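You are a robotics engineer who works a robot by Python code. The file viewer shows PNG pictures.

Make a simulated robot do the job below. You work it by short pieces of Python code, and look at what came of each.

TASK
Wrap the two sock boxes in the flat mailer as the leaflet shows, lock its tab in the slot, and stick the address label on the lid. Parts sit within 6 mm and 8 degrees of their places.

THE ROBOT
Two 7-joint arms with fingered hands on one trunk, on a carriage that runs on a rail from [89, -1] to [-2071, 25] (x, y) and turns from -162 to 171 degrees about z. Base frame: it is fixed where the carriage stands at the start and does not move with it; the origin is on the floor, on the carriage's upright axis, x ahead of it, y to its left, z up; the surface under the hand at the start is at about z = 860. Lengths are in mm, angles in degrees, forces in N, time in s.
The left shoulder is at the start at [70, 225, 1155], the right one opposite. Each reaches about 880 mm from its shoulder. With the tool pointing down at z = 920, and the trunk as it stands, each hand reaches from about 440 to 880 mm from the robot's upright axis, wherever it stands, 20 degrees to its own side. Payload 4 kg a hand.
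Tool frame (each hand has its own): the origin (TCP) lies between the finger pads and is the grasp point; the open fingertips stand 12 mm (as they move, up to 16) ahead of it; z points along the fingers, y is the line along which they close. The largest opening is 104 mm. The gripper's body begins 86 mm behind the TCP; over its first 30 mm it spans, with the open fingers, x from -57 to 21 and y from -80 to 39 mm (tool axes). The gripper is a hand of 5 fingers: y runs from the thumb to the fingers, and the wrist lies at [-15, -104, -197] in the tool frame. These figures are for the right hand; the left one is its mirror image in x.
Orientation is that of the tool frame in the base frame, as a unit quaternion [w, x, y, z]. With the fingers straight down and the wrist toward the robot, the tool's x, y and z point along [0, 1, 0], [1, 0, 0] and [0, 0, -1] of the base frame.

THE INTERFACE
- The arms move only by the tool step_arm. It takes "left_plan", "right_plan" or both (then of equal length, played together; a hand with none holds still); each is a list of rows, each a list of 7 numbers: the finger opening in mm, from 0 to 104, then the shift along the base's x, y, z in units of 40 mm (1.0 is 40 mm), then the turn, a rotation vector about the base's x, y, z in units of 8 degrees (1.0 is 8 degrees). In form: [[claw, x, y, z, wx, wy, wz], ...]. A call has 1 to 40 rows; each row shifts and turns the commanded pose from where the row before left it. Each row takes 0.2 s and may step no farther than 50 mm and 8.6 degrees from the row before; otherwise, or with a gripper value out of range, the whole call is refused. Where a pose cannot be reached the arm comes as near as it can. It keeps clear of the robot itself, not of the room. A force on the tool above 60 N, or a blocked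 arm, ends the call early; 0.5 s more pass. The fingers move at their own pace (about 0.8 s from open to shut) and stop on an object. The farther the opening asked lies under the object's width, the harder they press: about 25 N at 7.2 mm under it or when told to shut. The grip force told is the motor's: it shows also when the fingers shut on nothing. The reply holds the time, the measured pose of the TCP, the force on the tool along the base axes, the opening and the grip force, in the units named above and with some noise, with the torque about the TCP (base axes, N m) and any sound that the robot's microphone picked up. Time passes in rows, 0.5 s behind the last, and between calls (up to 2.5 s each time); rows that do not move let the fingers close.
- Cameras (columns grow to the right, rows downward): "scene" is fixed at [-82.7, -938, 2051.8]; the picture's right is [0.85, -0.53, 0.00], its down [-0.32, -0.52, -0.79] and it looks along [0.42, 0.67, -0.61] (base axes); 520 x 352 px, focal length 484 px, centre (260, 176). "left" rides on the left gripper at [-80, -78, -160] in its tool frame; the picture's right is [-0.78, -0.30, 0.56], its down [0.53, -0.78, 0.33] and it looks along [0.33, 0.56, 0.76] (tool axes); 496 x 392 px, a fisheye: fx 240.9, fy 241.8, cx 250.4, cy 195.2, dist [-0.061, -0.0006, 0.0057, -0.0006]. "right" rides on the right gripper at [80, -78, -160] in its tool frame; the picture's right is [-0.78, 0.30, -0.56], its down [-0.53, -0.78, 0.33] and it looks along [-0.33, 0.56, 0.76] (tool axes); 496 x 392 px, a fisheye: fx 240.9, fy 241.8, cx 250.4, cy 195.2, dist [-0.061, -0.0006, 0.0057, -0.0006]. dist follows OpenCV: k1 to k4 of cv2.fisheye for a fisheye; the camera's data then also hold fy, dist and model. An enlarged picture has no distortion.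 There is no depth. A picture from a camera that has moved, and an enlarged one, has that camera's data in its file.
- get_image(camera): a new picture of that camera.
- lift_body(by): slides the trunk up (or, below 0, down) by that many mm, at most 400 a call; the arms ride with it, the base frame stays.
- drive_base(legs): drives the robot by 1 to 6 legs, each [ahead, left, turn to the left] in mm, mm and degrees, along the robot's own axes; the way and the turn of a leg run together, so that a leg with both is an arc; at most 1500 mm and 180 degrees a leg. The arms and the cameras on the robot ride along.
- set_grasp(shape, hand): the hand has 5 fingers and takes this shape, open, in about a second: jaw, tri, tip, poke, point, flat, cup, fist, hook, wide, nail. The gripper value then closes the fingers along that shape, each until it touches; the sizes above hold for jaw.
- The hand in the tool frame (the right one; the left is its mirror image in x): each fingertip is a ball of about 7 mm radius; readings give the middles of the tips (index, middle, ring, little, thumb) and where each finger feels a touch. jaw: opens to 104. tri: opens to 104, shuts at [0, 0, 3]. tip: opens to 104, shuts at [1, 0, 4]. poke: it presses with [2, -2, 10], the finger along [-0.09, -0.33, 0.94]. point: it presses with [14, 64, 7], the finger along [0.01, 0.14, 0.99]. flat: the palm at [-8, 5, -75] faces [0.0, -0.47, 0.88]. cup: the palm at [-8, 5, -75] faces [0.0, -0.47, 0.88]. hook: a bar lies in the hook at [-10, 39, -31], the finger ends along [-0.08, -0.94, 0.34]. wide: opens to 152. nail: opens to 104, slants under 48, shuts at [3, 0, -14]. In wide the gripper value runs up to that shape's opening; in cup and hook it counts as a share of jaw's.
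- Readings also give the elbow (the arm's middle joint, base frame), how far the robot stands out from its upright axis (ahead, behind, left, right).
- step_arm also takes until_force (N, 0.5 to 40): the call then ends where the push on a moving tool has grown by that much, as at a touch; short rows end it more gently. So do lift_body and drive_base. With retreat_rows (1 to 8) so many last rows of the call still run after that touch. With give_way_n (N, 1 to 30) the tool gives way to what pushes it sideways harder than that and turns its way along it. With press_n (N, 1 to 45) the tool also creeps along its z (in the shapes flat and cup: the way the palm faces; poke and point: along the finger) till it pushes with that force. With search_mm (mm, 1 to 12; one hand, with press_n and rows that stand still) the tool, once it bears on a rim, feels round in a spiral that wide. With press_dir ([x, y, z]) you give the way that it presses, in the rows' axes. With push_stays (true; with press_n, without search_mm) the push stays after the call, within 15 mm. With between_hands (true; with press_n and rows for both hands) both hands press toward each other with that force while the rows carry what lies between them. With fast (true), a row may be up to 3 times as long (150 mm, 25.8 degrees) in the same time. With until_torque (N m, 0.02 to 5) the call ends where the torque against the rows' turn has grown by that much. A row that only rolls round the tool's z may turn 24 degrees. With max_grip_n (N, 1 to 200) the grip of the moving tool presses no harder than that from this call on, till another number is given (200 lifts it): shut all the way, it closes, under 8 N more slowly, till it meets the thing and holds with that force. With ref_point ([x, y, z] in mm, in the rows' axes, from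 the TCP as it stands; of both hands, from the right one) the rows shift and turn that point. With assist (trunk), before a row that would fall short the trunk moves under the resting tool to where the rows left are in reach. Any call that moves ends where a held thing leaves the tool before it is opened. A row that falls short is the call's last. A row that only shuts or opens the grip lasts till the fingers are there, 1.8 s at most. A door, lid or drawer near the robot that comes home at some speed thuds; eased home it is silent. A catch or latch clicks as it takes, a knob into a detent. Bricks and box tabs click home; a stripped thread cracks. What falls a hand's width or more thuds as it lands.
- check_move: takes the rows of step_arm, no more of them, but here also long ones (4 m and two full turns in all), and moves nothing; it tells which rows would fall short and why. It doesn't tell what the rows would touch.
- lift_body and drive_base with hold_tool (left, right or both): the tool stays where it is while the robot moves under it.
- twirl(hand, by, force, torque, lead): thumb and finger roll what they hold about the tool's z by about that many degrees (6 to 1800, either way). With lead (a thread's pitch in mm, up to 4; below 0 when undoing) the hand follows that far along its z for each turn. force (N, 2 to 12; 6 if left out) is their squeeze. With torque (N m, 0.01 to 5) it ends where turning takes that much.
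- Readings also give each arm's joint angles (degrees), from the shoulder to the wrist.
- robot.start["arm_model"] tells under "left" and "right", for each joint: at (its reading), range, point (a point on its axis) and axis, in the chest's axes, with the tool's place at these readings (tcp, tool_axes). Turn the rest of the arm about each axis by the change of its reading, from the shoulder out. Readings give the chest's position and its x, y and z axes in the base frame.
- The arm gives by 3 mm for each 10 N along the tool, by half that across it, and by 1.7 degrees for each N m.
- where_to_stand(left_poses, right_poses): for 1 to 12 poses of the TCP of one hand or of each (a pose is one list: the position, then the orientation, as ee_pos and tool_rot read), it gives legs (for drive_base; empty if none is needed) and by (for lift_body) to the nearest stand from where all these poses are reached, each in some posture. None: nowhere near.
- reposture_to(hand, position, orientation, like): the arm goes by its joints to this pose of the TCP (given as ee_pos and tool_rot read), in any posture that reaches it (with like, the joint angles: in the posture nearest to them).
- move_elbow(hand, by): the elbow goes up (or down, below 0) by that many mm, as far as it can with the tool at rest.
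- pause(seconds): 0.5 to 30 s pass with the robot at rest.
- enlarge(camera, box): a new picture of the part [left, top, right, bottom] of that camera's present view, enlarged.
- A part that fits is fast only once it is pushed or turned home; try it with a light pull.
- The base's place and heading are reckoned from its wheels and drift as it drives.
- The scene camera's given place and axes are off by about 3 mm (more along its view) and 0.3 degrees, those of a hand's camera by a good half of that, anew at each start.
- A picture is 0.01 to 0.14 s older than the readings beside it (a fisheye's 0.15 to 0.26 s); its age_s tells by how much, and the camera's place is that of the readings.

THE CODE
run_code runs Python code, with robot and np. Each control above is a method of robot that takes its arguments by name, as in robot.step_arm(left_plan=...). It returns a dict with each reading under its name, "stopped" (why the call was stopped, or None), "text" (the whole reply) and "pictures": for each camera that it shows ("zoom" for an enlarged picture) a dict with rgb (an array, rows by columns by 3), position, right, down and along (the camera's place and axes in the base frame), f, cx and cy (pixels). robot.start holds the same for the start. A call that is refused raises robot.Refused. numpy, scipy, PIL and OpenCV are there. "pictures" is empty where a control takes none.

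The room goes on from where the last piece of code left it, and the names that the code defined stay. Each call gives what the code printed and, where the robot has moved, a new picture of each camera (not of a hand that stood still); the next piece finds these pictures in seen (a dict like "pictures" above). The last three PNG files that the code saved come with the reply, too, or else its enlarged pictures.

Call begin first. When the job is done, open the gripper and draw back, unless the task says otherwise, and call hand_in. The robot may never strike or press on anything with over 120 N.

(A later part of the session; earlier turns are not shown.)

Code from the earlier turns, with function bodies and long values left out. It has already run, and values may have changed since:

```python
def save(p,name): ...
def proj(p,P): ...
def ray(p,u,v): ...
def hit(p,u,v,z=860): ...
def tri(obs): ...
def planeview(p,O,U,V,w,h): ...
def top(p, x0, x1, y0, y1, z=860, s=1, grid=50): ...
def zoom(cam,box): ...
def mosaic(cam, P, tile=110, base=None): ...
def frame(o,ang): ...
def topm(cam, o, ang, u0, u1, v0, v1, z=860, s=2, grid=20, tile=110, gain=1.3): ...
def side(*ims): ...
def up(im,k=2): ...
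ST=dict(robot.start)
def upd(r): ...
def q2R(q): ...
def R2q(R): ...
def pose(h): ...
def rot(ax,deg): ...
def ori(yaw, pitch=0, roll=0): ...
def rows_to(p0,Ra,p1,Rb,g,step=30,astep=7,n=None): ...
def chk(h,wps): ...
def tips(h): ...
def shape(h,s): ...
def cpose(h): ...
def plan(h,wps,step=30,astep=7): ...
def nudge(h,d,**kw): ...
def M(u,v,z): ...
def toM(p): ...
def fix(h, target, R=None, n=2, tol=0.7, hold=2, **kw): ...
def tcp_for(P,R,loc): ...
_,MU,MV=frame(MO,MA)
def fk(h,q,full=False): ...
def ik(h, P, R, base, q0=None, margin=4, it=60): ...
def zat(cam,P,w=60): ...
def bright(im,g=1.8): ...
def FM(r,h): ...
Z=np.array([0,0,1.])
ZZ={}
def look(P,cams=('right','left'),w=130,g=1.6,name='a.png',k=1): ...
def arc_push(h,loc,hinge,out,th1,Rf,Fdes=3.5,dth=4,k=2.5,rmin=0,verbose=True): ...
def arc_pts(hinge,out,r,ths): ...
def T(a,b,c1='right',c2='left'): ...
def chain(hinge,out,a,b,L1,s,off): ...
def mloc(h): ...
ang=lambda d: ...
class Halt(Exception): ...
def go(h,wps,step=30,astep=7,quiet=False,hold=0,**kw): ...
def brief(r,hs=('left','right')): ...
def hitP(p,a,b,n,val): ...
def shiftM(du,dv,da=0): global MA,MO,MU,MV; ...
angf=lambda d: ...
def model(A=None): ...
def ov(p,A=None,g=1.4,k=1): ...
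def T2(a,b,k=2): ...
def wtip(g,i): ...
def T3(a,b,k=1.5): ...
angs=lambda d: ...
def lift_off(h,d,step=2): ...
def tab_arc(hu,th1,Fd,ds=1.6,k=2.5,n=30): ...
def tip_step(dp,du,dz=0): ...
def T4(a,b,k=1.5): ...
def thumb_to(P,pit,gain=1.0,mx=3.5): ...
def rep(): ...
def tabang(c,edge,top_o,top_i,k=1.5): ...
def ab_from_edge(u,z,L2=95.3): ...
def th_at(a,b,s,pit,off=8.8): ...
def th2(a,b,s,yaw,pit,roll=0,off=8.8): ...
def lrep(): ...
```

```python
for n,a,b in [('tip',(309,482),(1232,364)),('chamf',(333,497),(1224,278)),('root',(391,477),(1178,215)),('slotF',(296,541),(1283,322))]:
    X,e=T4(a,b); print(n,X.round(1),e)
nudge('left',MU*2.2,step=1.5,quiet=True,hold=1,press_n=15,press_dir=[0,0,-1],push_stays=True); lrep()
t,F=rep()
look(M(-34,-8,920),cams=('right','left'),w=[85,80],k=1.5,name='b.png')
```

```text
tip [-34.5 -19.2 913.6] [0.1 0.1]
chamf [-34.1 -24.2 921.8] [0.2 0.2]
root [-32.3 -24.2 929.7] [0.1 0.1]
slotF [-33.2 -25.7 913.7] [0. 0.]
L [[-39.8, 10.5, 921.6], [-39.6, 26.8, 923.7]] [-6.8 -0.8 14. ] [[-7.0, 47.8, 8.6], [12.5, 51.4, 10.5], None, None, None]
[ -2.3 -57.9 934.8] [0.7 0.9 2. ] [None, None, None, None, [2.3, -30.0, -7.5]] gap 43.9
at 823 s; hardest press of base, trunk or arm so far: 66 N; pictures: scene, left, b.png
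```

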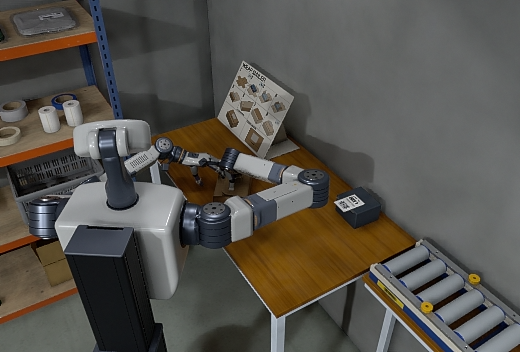

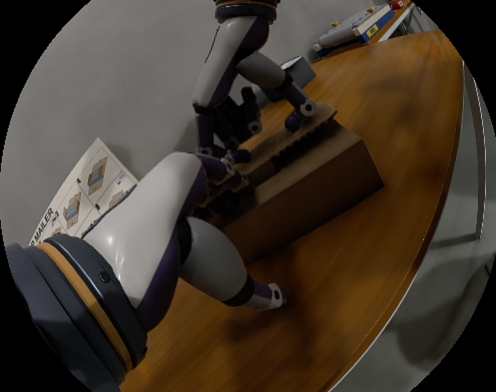

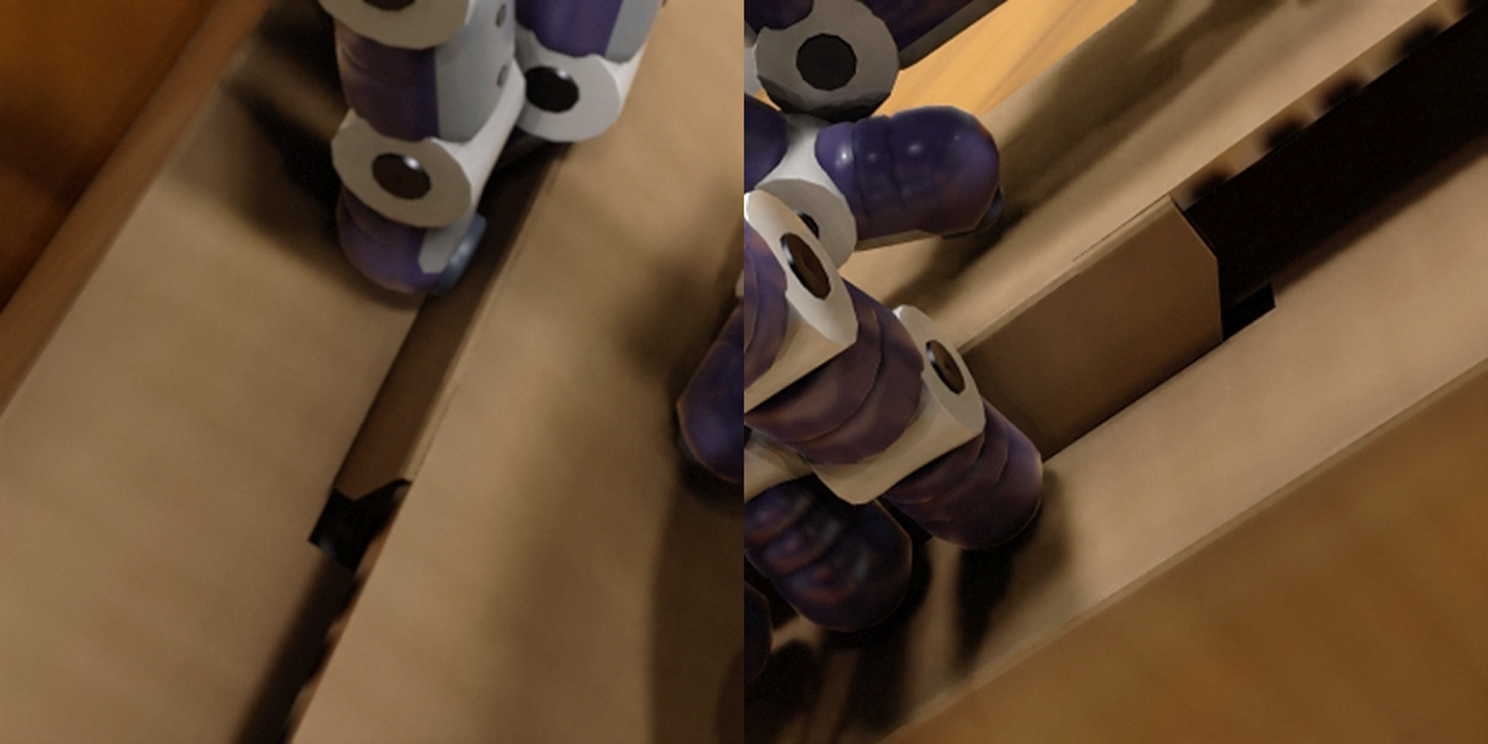

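```python
for n,a,b in [('tip',(331,488),(1223,340)),('chamf',(352,499),(1217,259)),('root',(409,479),(1171,196)),('slotF',(308,541),(1275,307))]:
    X,e=T4(a,b); print(n,X.round(1),e)
for i in range(2):
    r=nudge('right',-Z*1.6,step=1.6,quiet=True,hold=1); t,F=rep()
    if 'sound' in r['text'] or 'click' in r['text']: brief(r)
    if F[2]>5: break
lrep()
look(M(-34,-8,920),cams=('right','left'),w=[85,80],k=1.5,name='b.png')
```

```text
tip [-32.3 -19.6 915.8] [0. 0.]
chamf [-32.4 -24.4 923.6] [0. 0.]
root [-30.8 -24.5 931.4] [0.2 0.2]
slotF [-32.1 -25.8 915.4] [0.1 0.1]
[ -1.9 -56.6 935.8] [0.9 0.1 4.7] [None, None, None, None, [2.1, -29.6, -6.4]] gap 43.9
[ -2.  -56.5 935.7] [ 2.1 -0.5  7.2] [None, None, None, None, [1.6, -28.8, -7.8]] gap 44.3
L [[-39.9, 9.9, 922.1], [-38.6, 26.0, 922.4]] [-6.6  0.2 15.3] [[-9.1, 50.9, 10.7], [12.3, 50.4, 12.0], None, None, None]
at 825 s; hardest press of base, trunk or arm so far: 66 N; pictures: scene, b.png
```

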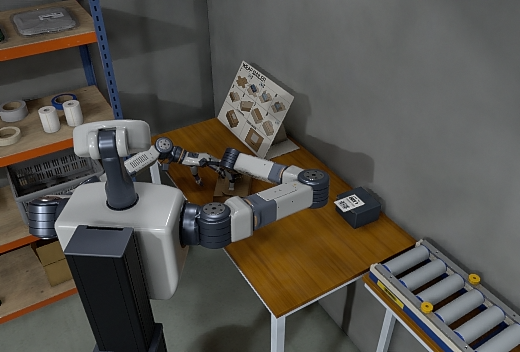

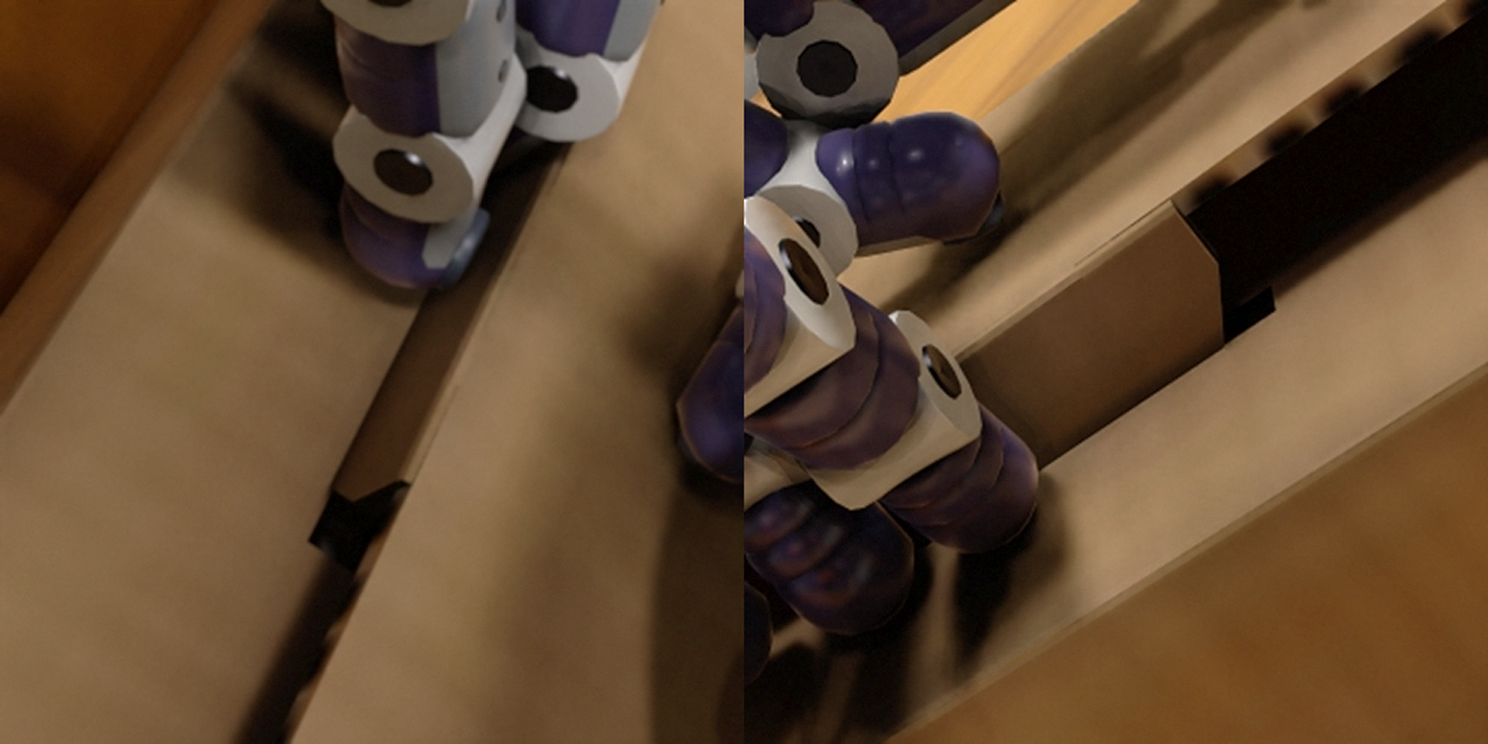

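```python
r=nudge('right',Z*1.7,step=2,quiet=True,hold=1); t,F=rep()
r=nudge('left',MU*1.3,step=1.5,quiet=True,hold=1,press_n=15,press_dir=[0,0,-1],push_stays=True); lrep(); t,F=rep()
print([l for l in r['text'].split('\n') if 'sound' in l or 'click' in l or 'heard' in l])
look(M(-34,-8,920),cams=('right','left'),w=[85,80],k=1.5,name='b.png')
```

```text
[ -2.1 -57.2 934.8] [1.5 0.6 5.3] [None, None, None, None, [2.3, -29.9, -6.8]] gap 43.9
L [[-39.3, 10.2, 919.7], [-39.3, 26.5, 920.4]] [-5.6  0.5 14.2] [[-9.1, 51.3, 10.2], [12.2, 51.1, 10.8], None, None, None]
[ -1.4 -58.1 935. ] [1.4 0.8 5.3] [None, None, None, None, [2.9, -29.6, -6.9]] gap 43.9
[]
at 826 s; hardest press of base, trunk or arm so far: 66 N; pictures: scene, b.png
```

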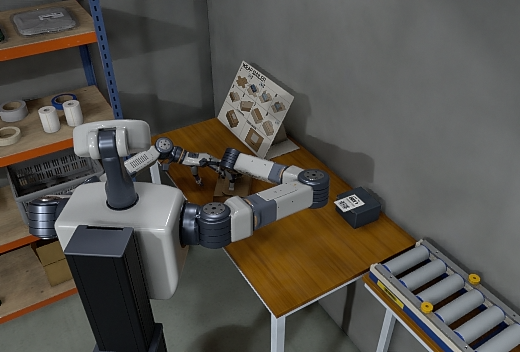

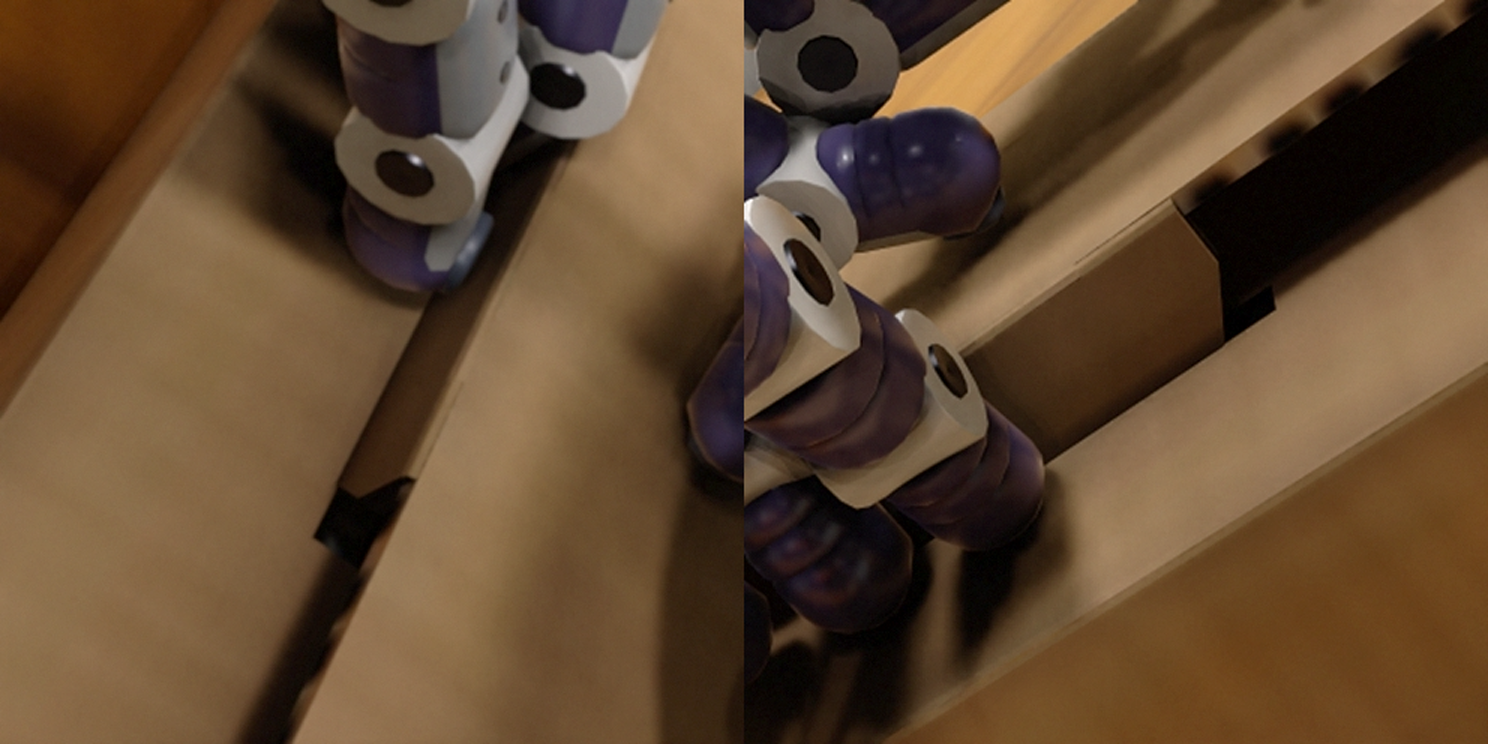

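```python
r=nudge('right',Z*2.0,step=2,quiet=True,hold=1); t,F=rep()
r=nudge('left',MU*1.5,step=1.5,quiet=True,hold=1,press_n=14,press_dir=[0,0,-1],push_stays=True); lrep(); t,F=rep()
look(M(-31,-18,918),cams=('right','left'),w=[50,45],k=1.5,name='b.png',g=2.2)
```

```text
[ -1.5 -57.7 935.3] [0.9 1.  2.3] [None, None, None, None, [1.4, -31.4, -6.5]] gap 44.3
L [[-37.6, 9.9, 921.4], [-37.4, 26.8, 921.1]] [-8.  -0.5 15.5] [[-10.2, 53.2, 11.0], [11.4, 49.1, 10.7], None, None, None]
[ -1.6 -57.8 935.3] [ 1.1 -0.1  1.5] [None, None, None, None, [1.9, -30.9, -7.5]] gap 43.9
at 828 s; hardest press of base, trunk or arm so far: 66 N; pictures: scene, b.png
```

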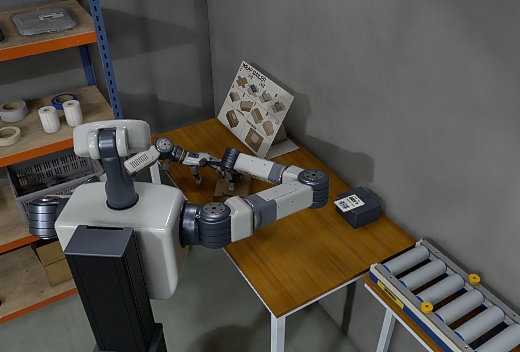

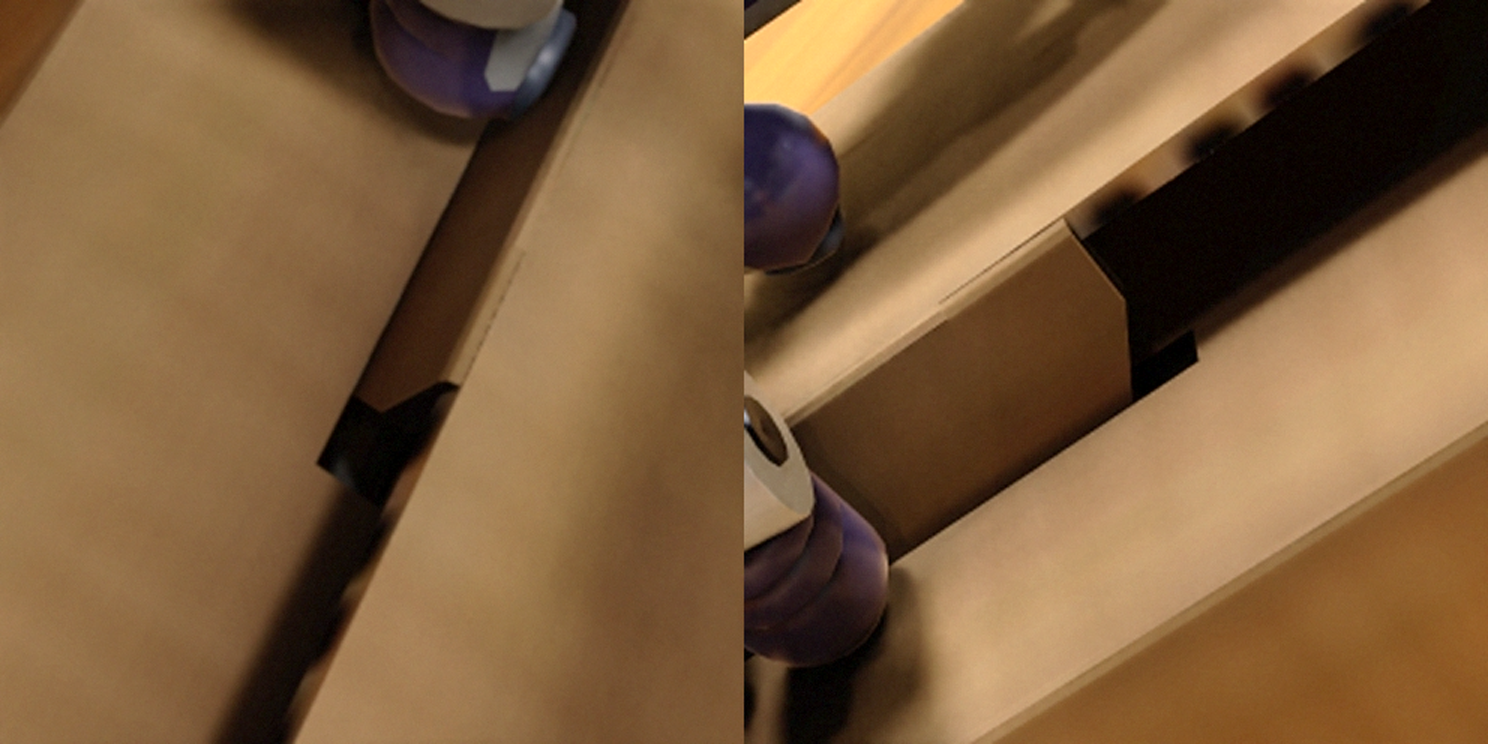

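```python
for n,a,b in [('tip',(354,396),(1132,402)),('chamf',(380,413),(1123,300)),('root',(462,384),(1062,218)),('slotF',(317,463),(1199,361))]:
    X,e=T4(a,b); print(n,X.round(1),e)
def snd(r):
    x=[l for l in r['text'].split('\n') if any(s in l.lower() for s in ('sound','click','heard','thud'))]
    if x: print(x)
for i in range(3):
    r=nudge('right',-Z*1.6,step=1.6,quiet=True,hold=1); t,F=rep(); snd(r)
    if F[2]>5.5: break
lrep()
look(M(-31,-18,918),cams=('right','left'),w=[50,45],k=1.5,name='b.png',g=2.2)
```

```text
tip [-30.8 -18.4 914.2] [0.4 0.4]
chamf [-31.  -23.2 922. ] [0.5 0.5]
root [-29.2 -23.1 930. ] [0.3 0.3]
slotF [-31.2 -24.6 914.1] [0.3 0.3]
[ -3.5 -58.5 934.2] [-0.1  0.1  3. ] [None, None, None, None, [2.4, -29.5, -7.4]] gap 43.7
[ -3.3 -58.8 931.8] [ 1.4 -0.5  3.4] [None, None, None, None, [1.1, -30.4, -6.3]] gap 44.4
[ -2.2 -57.7 931.5] [ 0.7 -1.2  2. ] [None, None, None, None, [0.7, -30.2, -7.3]] gap 44.1
L [[-37.2, 7.8, 921.7], [-35.8, 25.1, 921.0]] [-4.7  1.2 14.5] [[-9.6, 51.9, 10.1], [11.6, 51.5, 11.3], None, None, None]
at 831 s; hardest press of base, trunk or arm so far: 66 N; pictures: scene, right, b.png
```

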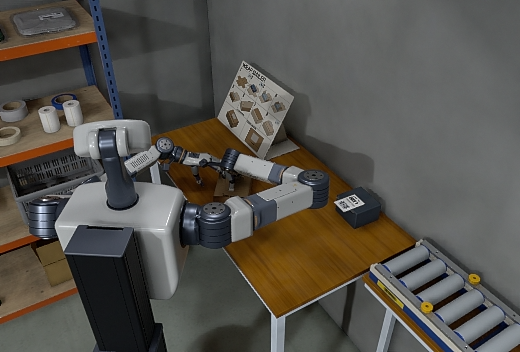

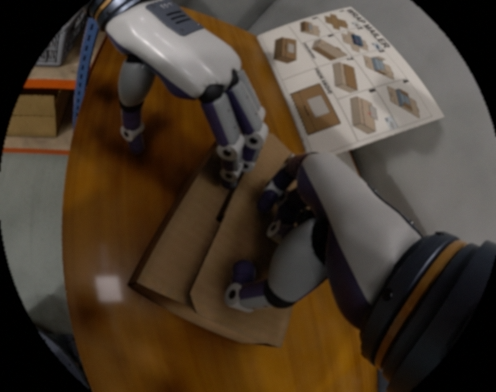

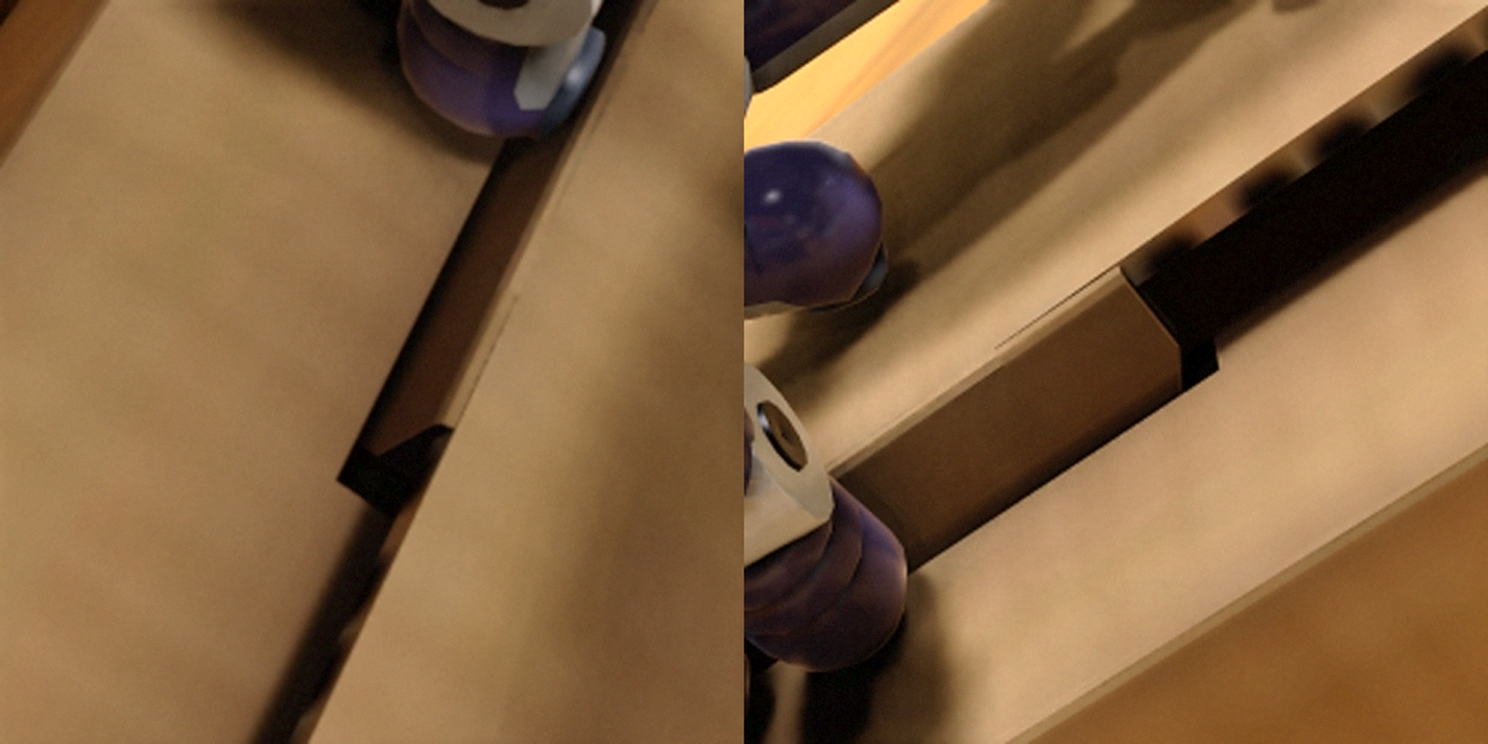

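```python
r=nudge('right',-Z*1.6,step=1.6,quiet=True,hold=1); t,F=rep(); snd(r)
for i in range(3):
    r=nudge('left',-MU*3.5,step=1.5,quiet=True,hold=1,press_n=14,press_dir=[0,0,-1],push_stays=True); lrep(); snd(r)
t,F=rep()
look(M(-31,-12,918),cams=('right','left'),w=[80,70],k=1.5,name='b.png',g=2.0)
```

```text
[ -2.6 -56.  929.5] [ 0.8 -0.6  2.2] [None, None, None, None, [-0.7, -31.0, -7.1]] gap 44.1
L [[-37.0, 10.3, 922.0], [-36.2, 27.2, 921.9]] [-0.7  1.1 13.5] [[-6.5, 49.5, 8.7], [13.1, 52.4, 11.9], None, None, None]
['heard: click']
L [[-40.3, 9.5, 918.9], [-37.6, 26.7, 920.8]] [ 3.1  1.3 14.1] [[-6.4, 47.1, 9.3], [12.0, 53.1, 12.1], None, None, None]
L [[-40.1, 8.8, 921.3], [-38.6, 25.5, 921.7]] [ 5.6  2.6 14.7] [[-6.5, 46.1, 9.0], [12.8, 51.9, 11.6], None, None, None]
[ -1.5 -57.1 928.7] [-1.1  0.2  2.7] [None, None, None, None, [-2.1, -29.5, -6.8]] gap 44.5
at 836 s; hardest press of base, trunk or arm so far: 66 N; pictures: scene, left, b.png
```

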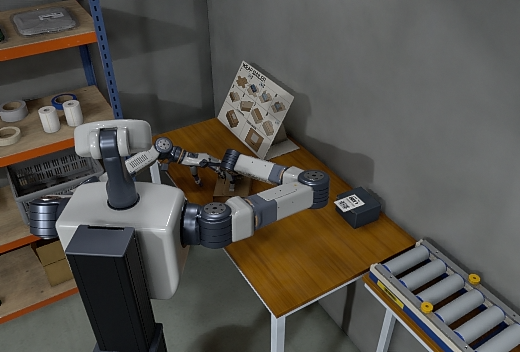

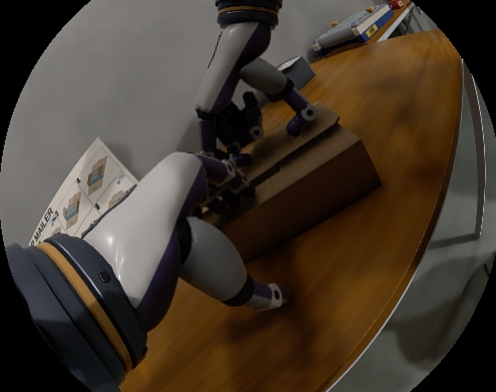

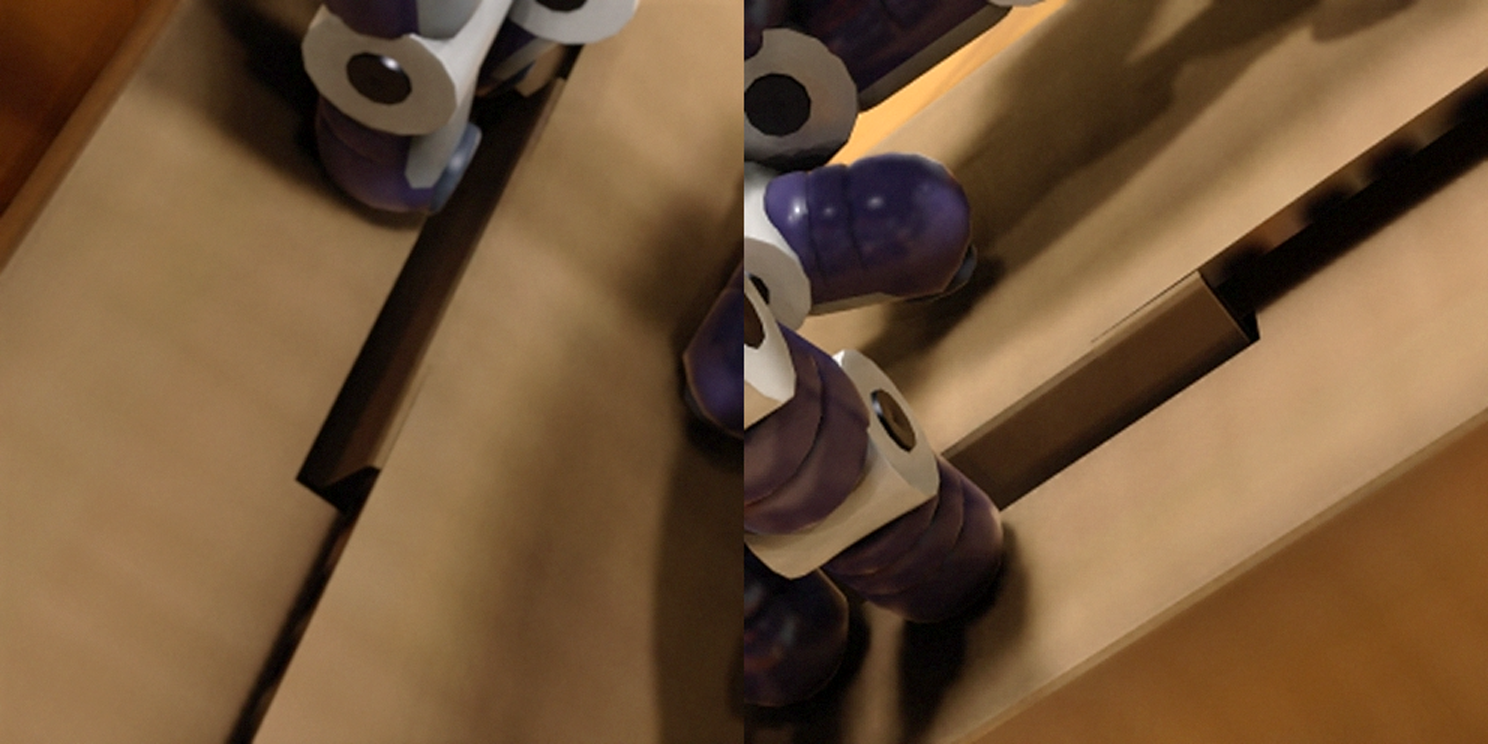

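```python
r=nudge('left',-MU*3.5,step=1.5,quiet=True,hold=1,press_n=12,press_dir=[0,0,-1],push_stays=True); lrep(); snd(r)
for i in range(6):
    r=nudge('right',-Z*1.6,step=1.6,quiet=True,hold=1); t,F=rep(); snd(r)
    if F[2]>8: break
lrep()
look(M(-31,-12,918),cams=('right','left'),w=[80,70],k=1.5,name='b.png',g=2.0)
```

```text
L [[-45.1, 9.2, 919.9], [-44.6, 24.8, 920.4]] [ 6.   1.6 13.3] [[-5.8, 45.7, 9.5], [12.0, 51.0, 11.8], None, None, None]
[ -1.9 -58.  927.3] [-1.3  1.   2.8] [None, None, None, None, [-1.6, -30.5, -7.0]] gap 44.0
[ -2.7 -59.1 926.8] [-1.3  0.5  4.3] [None, None, None, None, [-3.0, -31.7, -7.2]] gap 44.4
[ -2.7 -58.9 926.5] [-1.3  0.1  7.4] [None, None, None, None, [-2.7, -30.8, -6.9]] gap 44.4
[ -1.7 -58.  924.3] [-0.1  0.2  7.9] [None, None, None, None, [-1.9, -31.3, -7.3]] gap 43.6
[ -1.9 -57.9 924.1] [-0.  -0.9 10.2] [None, None, None, None, [-2.7, -30.2, -7.2]] gap 44.2
L [[-47.5, 8.1, 922.4], [-46.9, 24.4, 922.5]] [ 1.5 -0.2 10.8] [None, [13.5, 49.8, 12.4], None, None, None]
at 842 s; hardest press of base, trunk or arm so far: 66 N; pictures: scene, right, left, b.png
```

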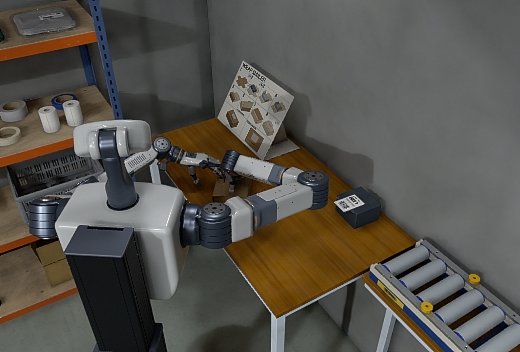

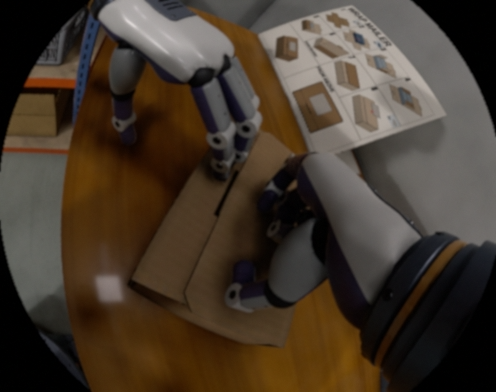

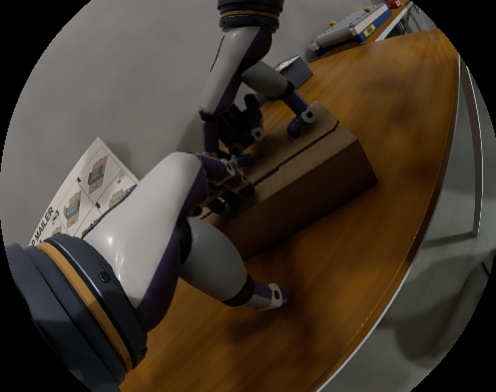

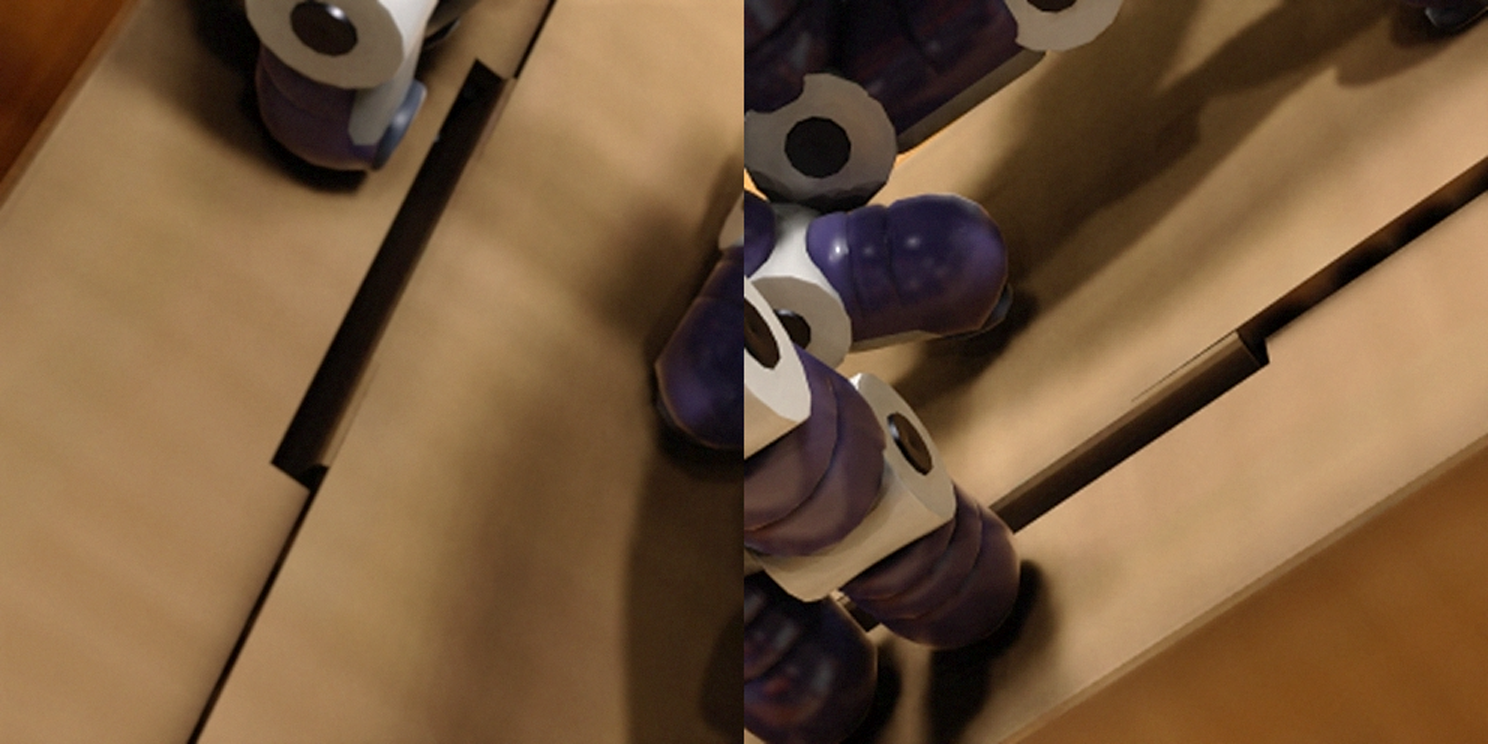

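```python
r=lift_off('left',Z*22); snd(r); lrep()
t,F=rep()
for i in range(6):
    try: r=nudge('right',Z*2.5,step=2.5,quiet=True,hold=1)
    except Halt as e:
        if 'held thing' not in str(e): raise
    t,F=rep(); snd(r)
look(M(-20,-20,918),cams=('right','left'),w=[200,170],k=1.5,name='b.png',g=1.8)
```

```text
t 844.7 stopped: None
  left M [-93.8  14.3 917.2] F(uvz) [ 0.1  0.2 -0.4] gap 81.8 gf 0.0 q [ 61.   9. -56.  59. 102. -61. -61.] elb [  93.  452. 1025.]
  | right_touch: [-, -, -, -, [-3.7, -31.1, -7.0]]
L [[-47.3, 8.1, 934.6], [-46.7, 24.4, 934.5]] [ 0.1  0.2 -0.4] None
[ -2.1 -57.7 924.1] [-0.  -2.9 11.5] [None, None, None, None, [-3.7, -31.1, -7.0]] gap 44.0
[ -2.2 -57.5 925.6] [ 0.3 -1.9  9.7] [None, None, None, None, [-2.6, -30.4, -7.5]] gap 43.4
[ -2.4 -57.4 925.6] [-0.6 -3.1  5.7] [None, None, None, None, [-2.1, -29.4, -6.8]] gap 43.6
[ -1.3 -56.6 927.4] [-0.2 -0.9  1.9] [None, None, None, None, [-2.0, -31.4, -6.9]] gap 43.8
[ -3.5 -57.9 930.3] [-0.6  0.1  0.1] None gap 43.7
[ -3.9 -58.5 932.4] [-0.5  0.4 -0.7] None gap 43.7
[ -3.  -58.5 935.3] [-0.9 -0.6 -0.8] None gap 43.7
at 850 s; hardest press of base, trunk or arm so far: 66 N; pictures: scene, right, left, b.png
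```

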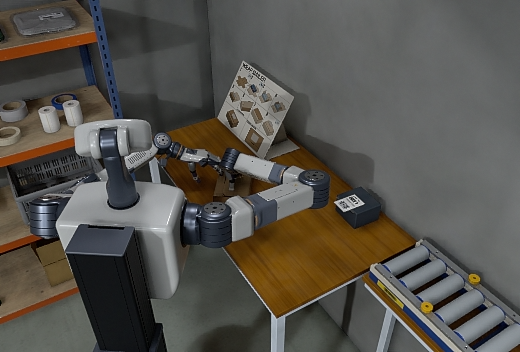

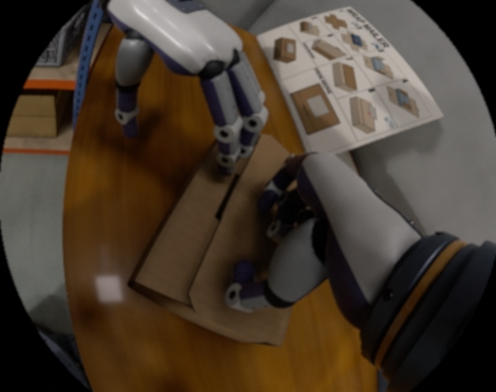

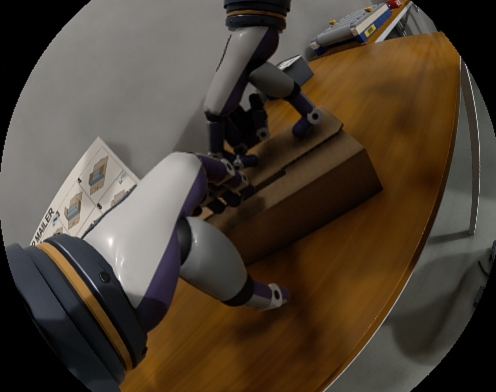

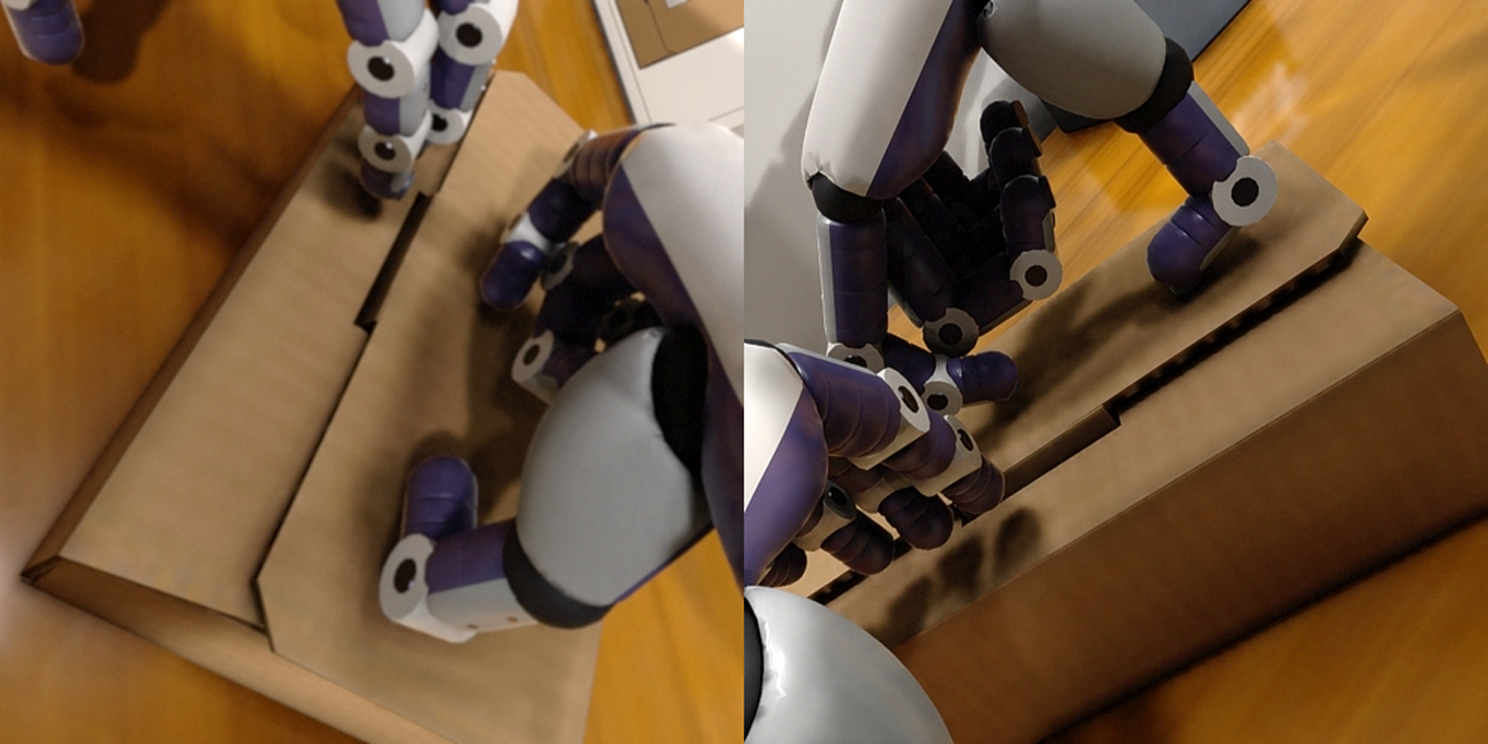

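```python
nudge('right',Z*45,step=15,quiet=True)
p,R=cpose('left'); go('left',[(p+Z*35-MU*10,R),(p+Z*70-MU*40+MV*40,R)],step=15,quiet=True)
p,R=cpose('right'); r=go('right',[(p+Z*20-MV*70+MU*50,R)],step=15,hold=2)
look(M(0,-20,900),cams=('right','left'),w=[260,260],k=1.5,name='b.png',g=1.8)
save(up(bright(zat('scene',M(0,0,900),100),1.4),1.6),'c.png')
```

```text
t 854.9 stopped: None
  right M [ 48.4 -98.2 986. ] F(uvz) [ 0.  -0.2  0.4] gap 43.7 gf 0.0 q [ 87.  69. -84. 129.  56. -71.  62.] elb [ 638. -151. 1161.]
at 855 s; hardest press of base, trunk or arm so far: 66 N; pictures: scene, right, left, b.png, c.png
```

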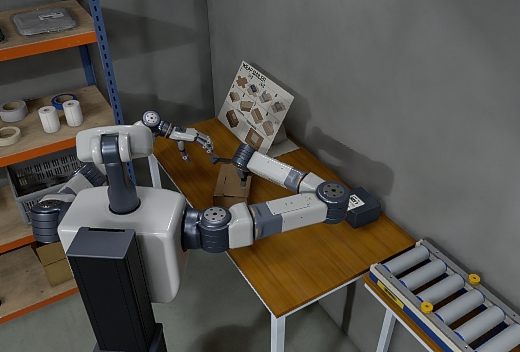

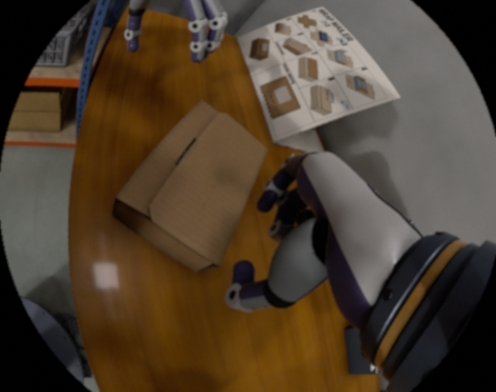

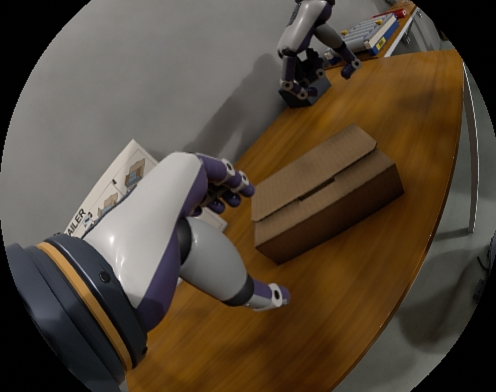

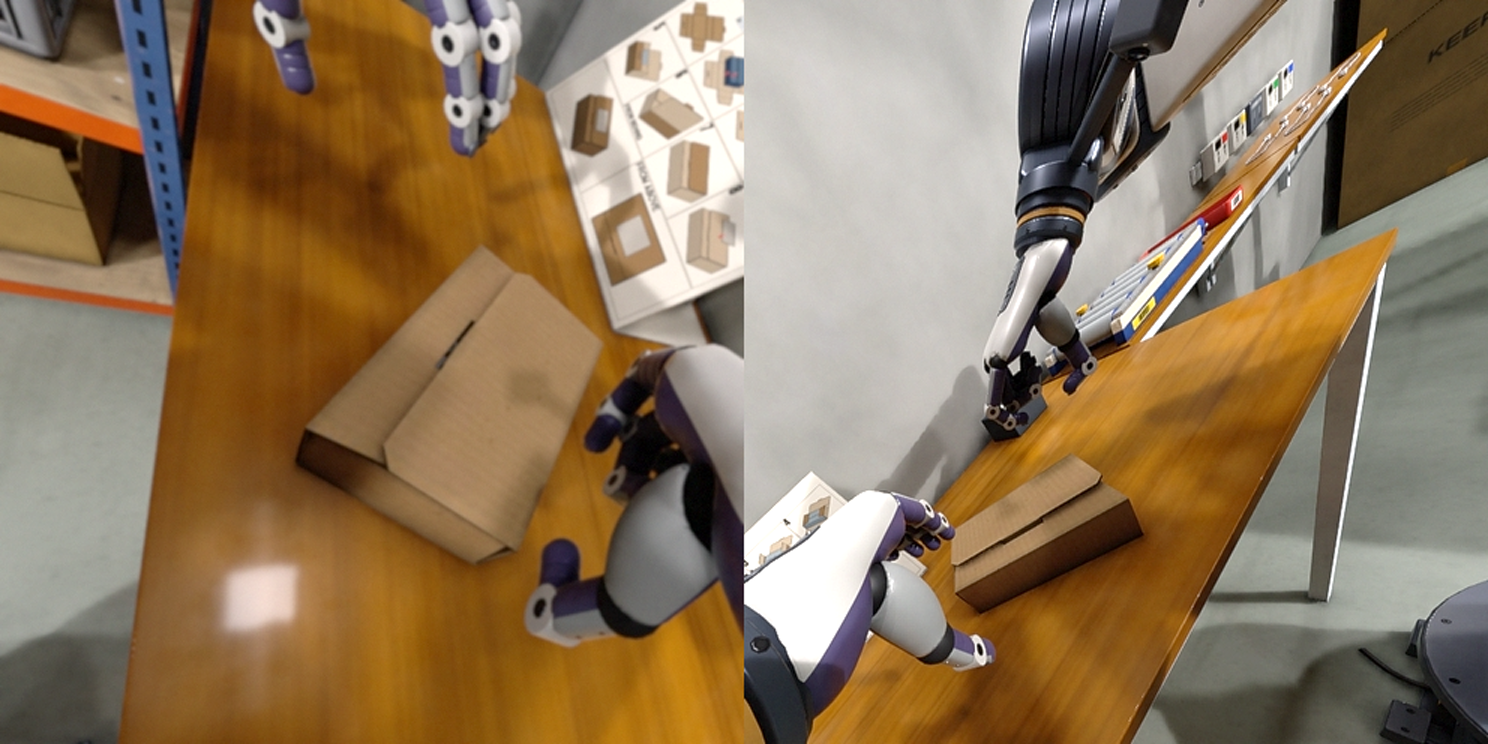

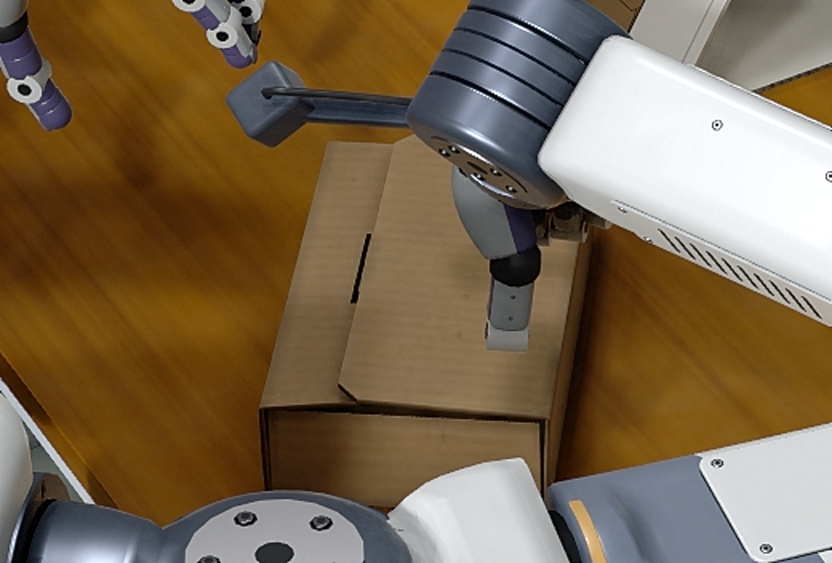

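```python
look(M(0,-90,895),cams=('right','left'),w=[130,90],k=1.5,name='b.png',g=1.8); ZA=dict(ZZ)
look(M(-10,85,905),cams=('right','left'),w=[90,110],k=1.5,name='c.png',g=1.8); ZB=dict(ZZ)
```

```text
at 855 s; hardest press of base, trunk or arm so far: 66 N; pictures: b.png, c.png
```

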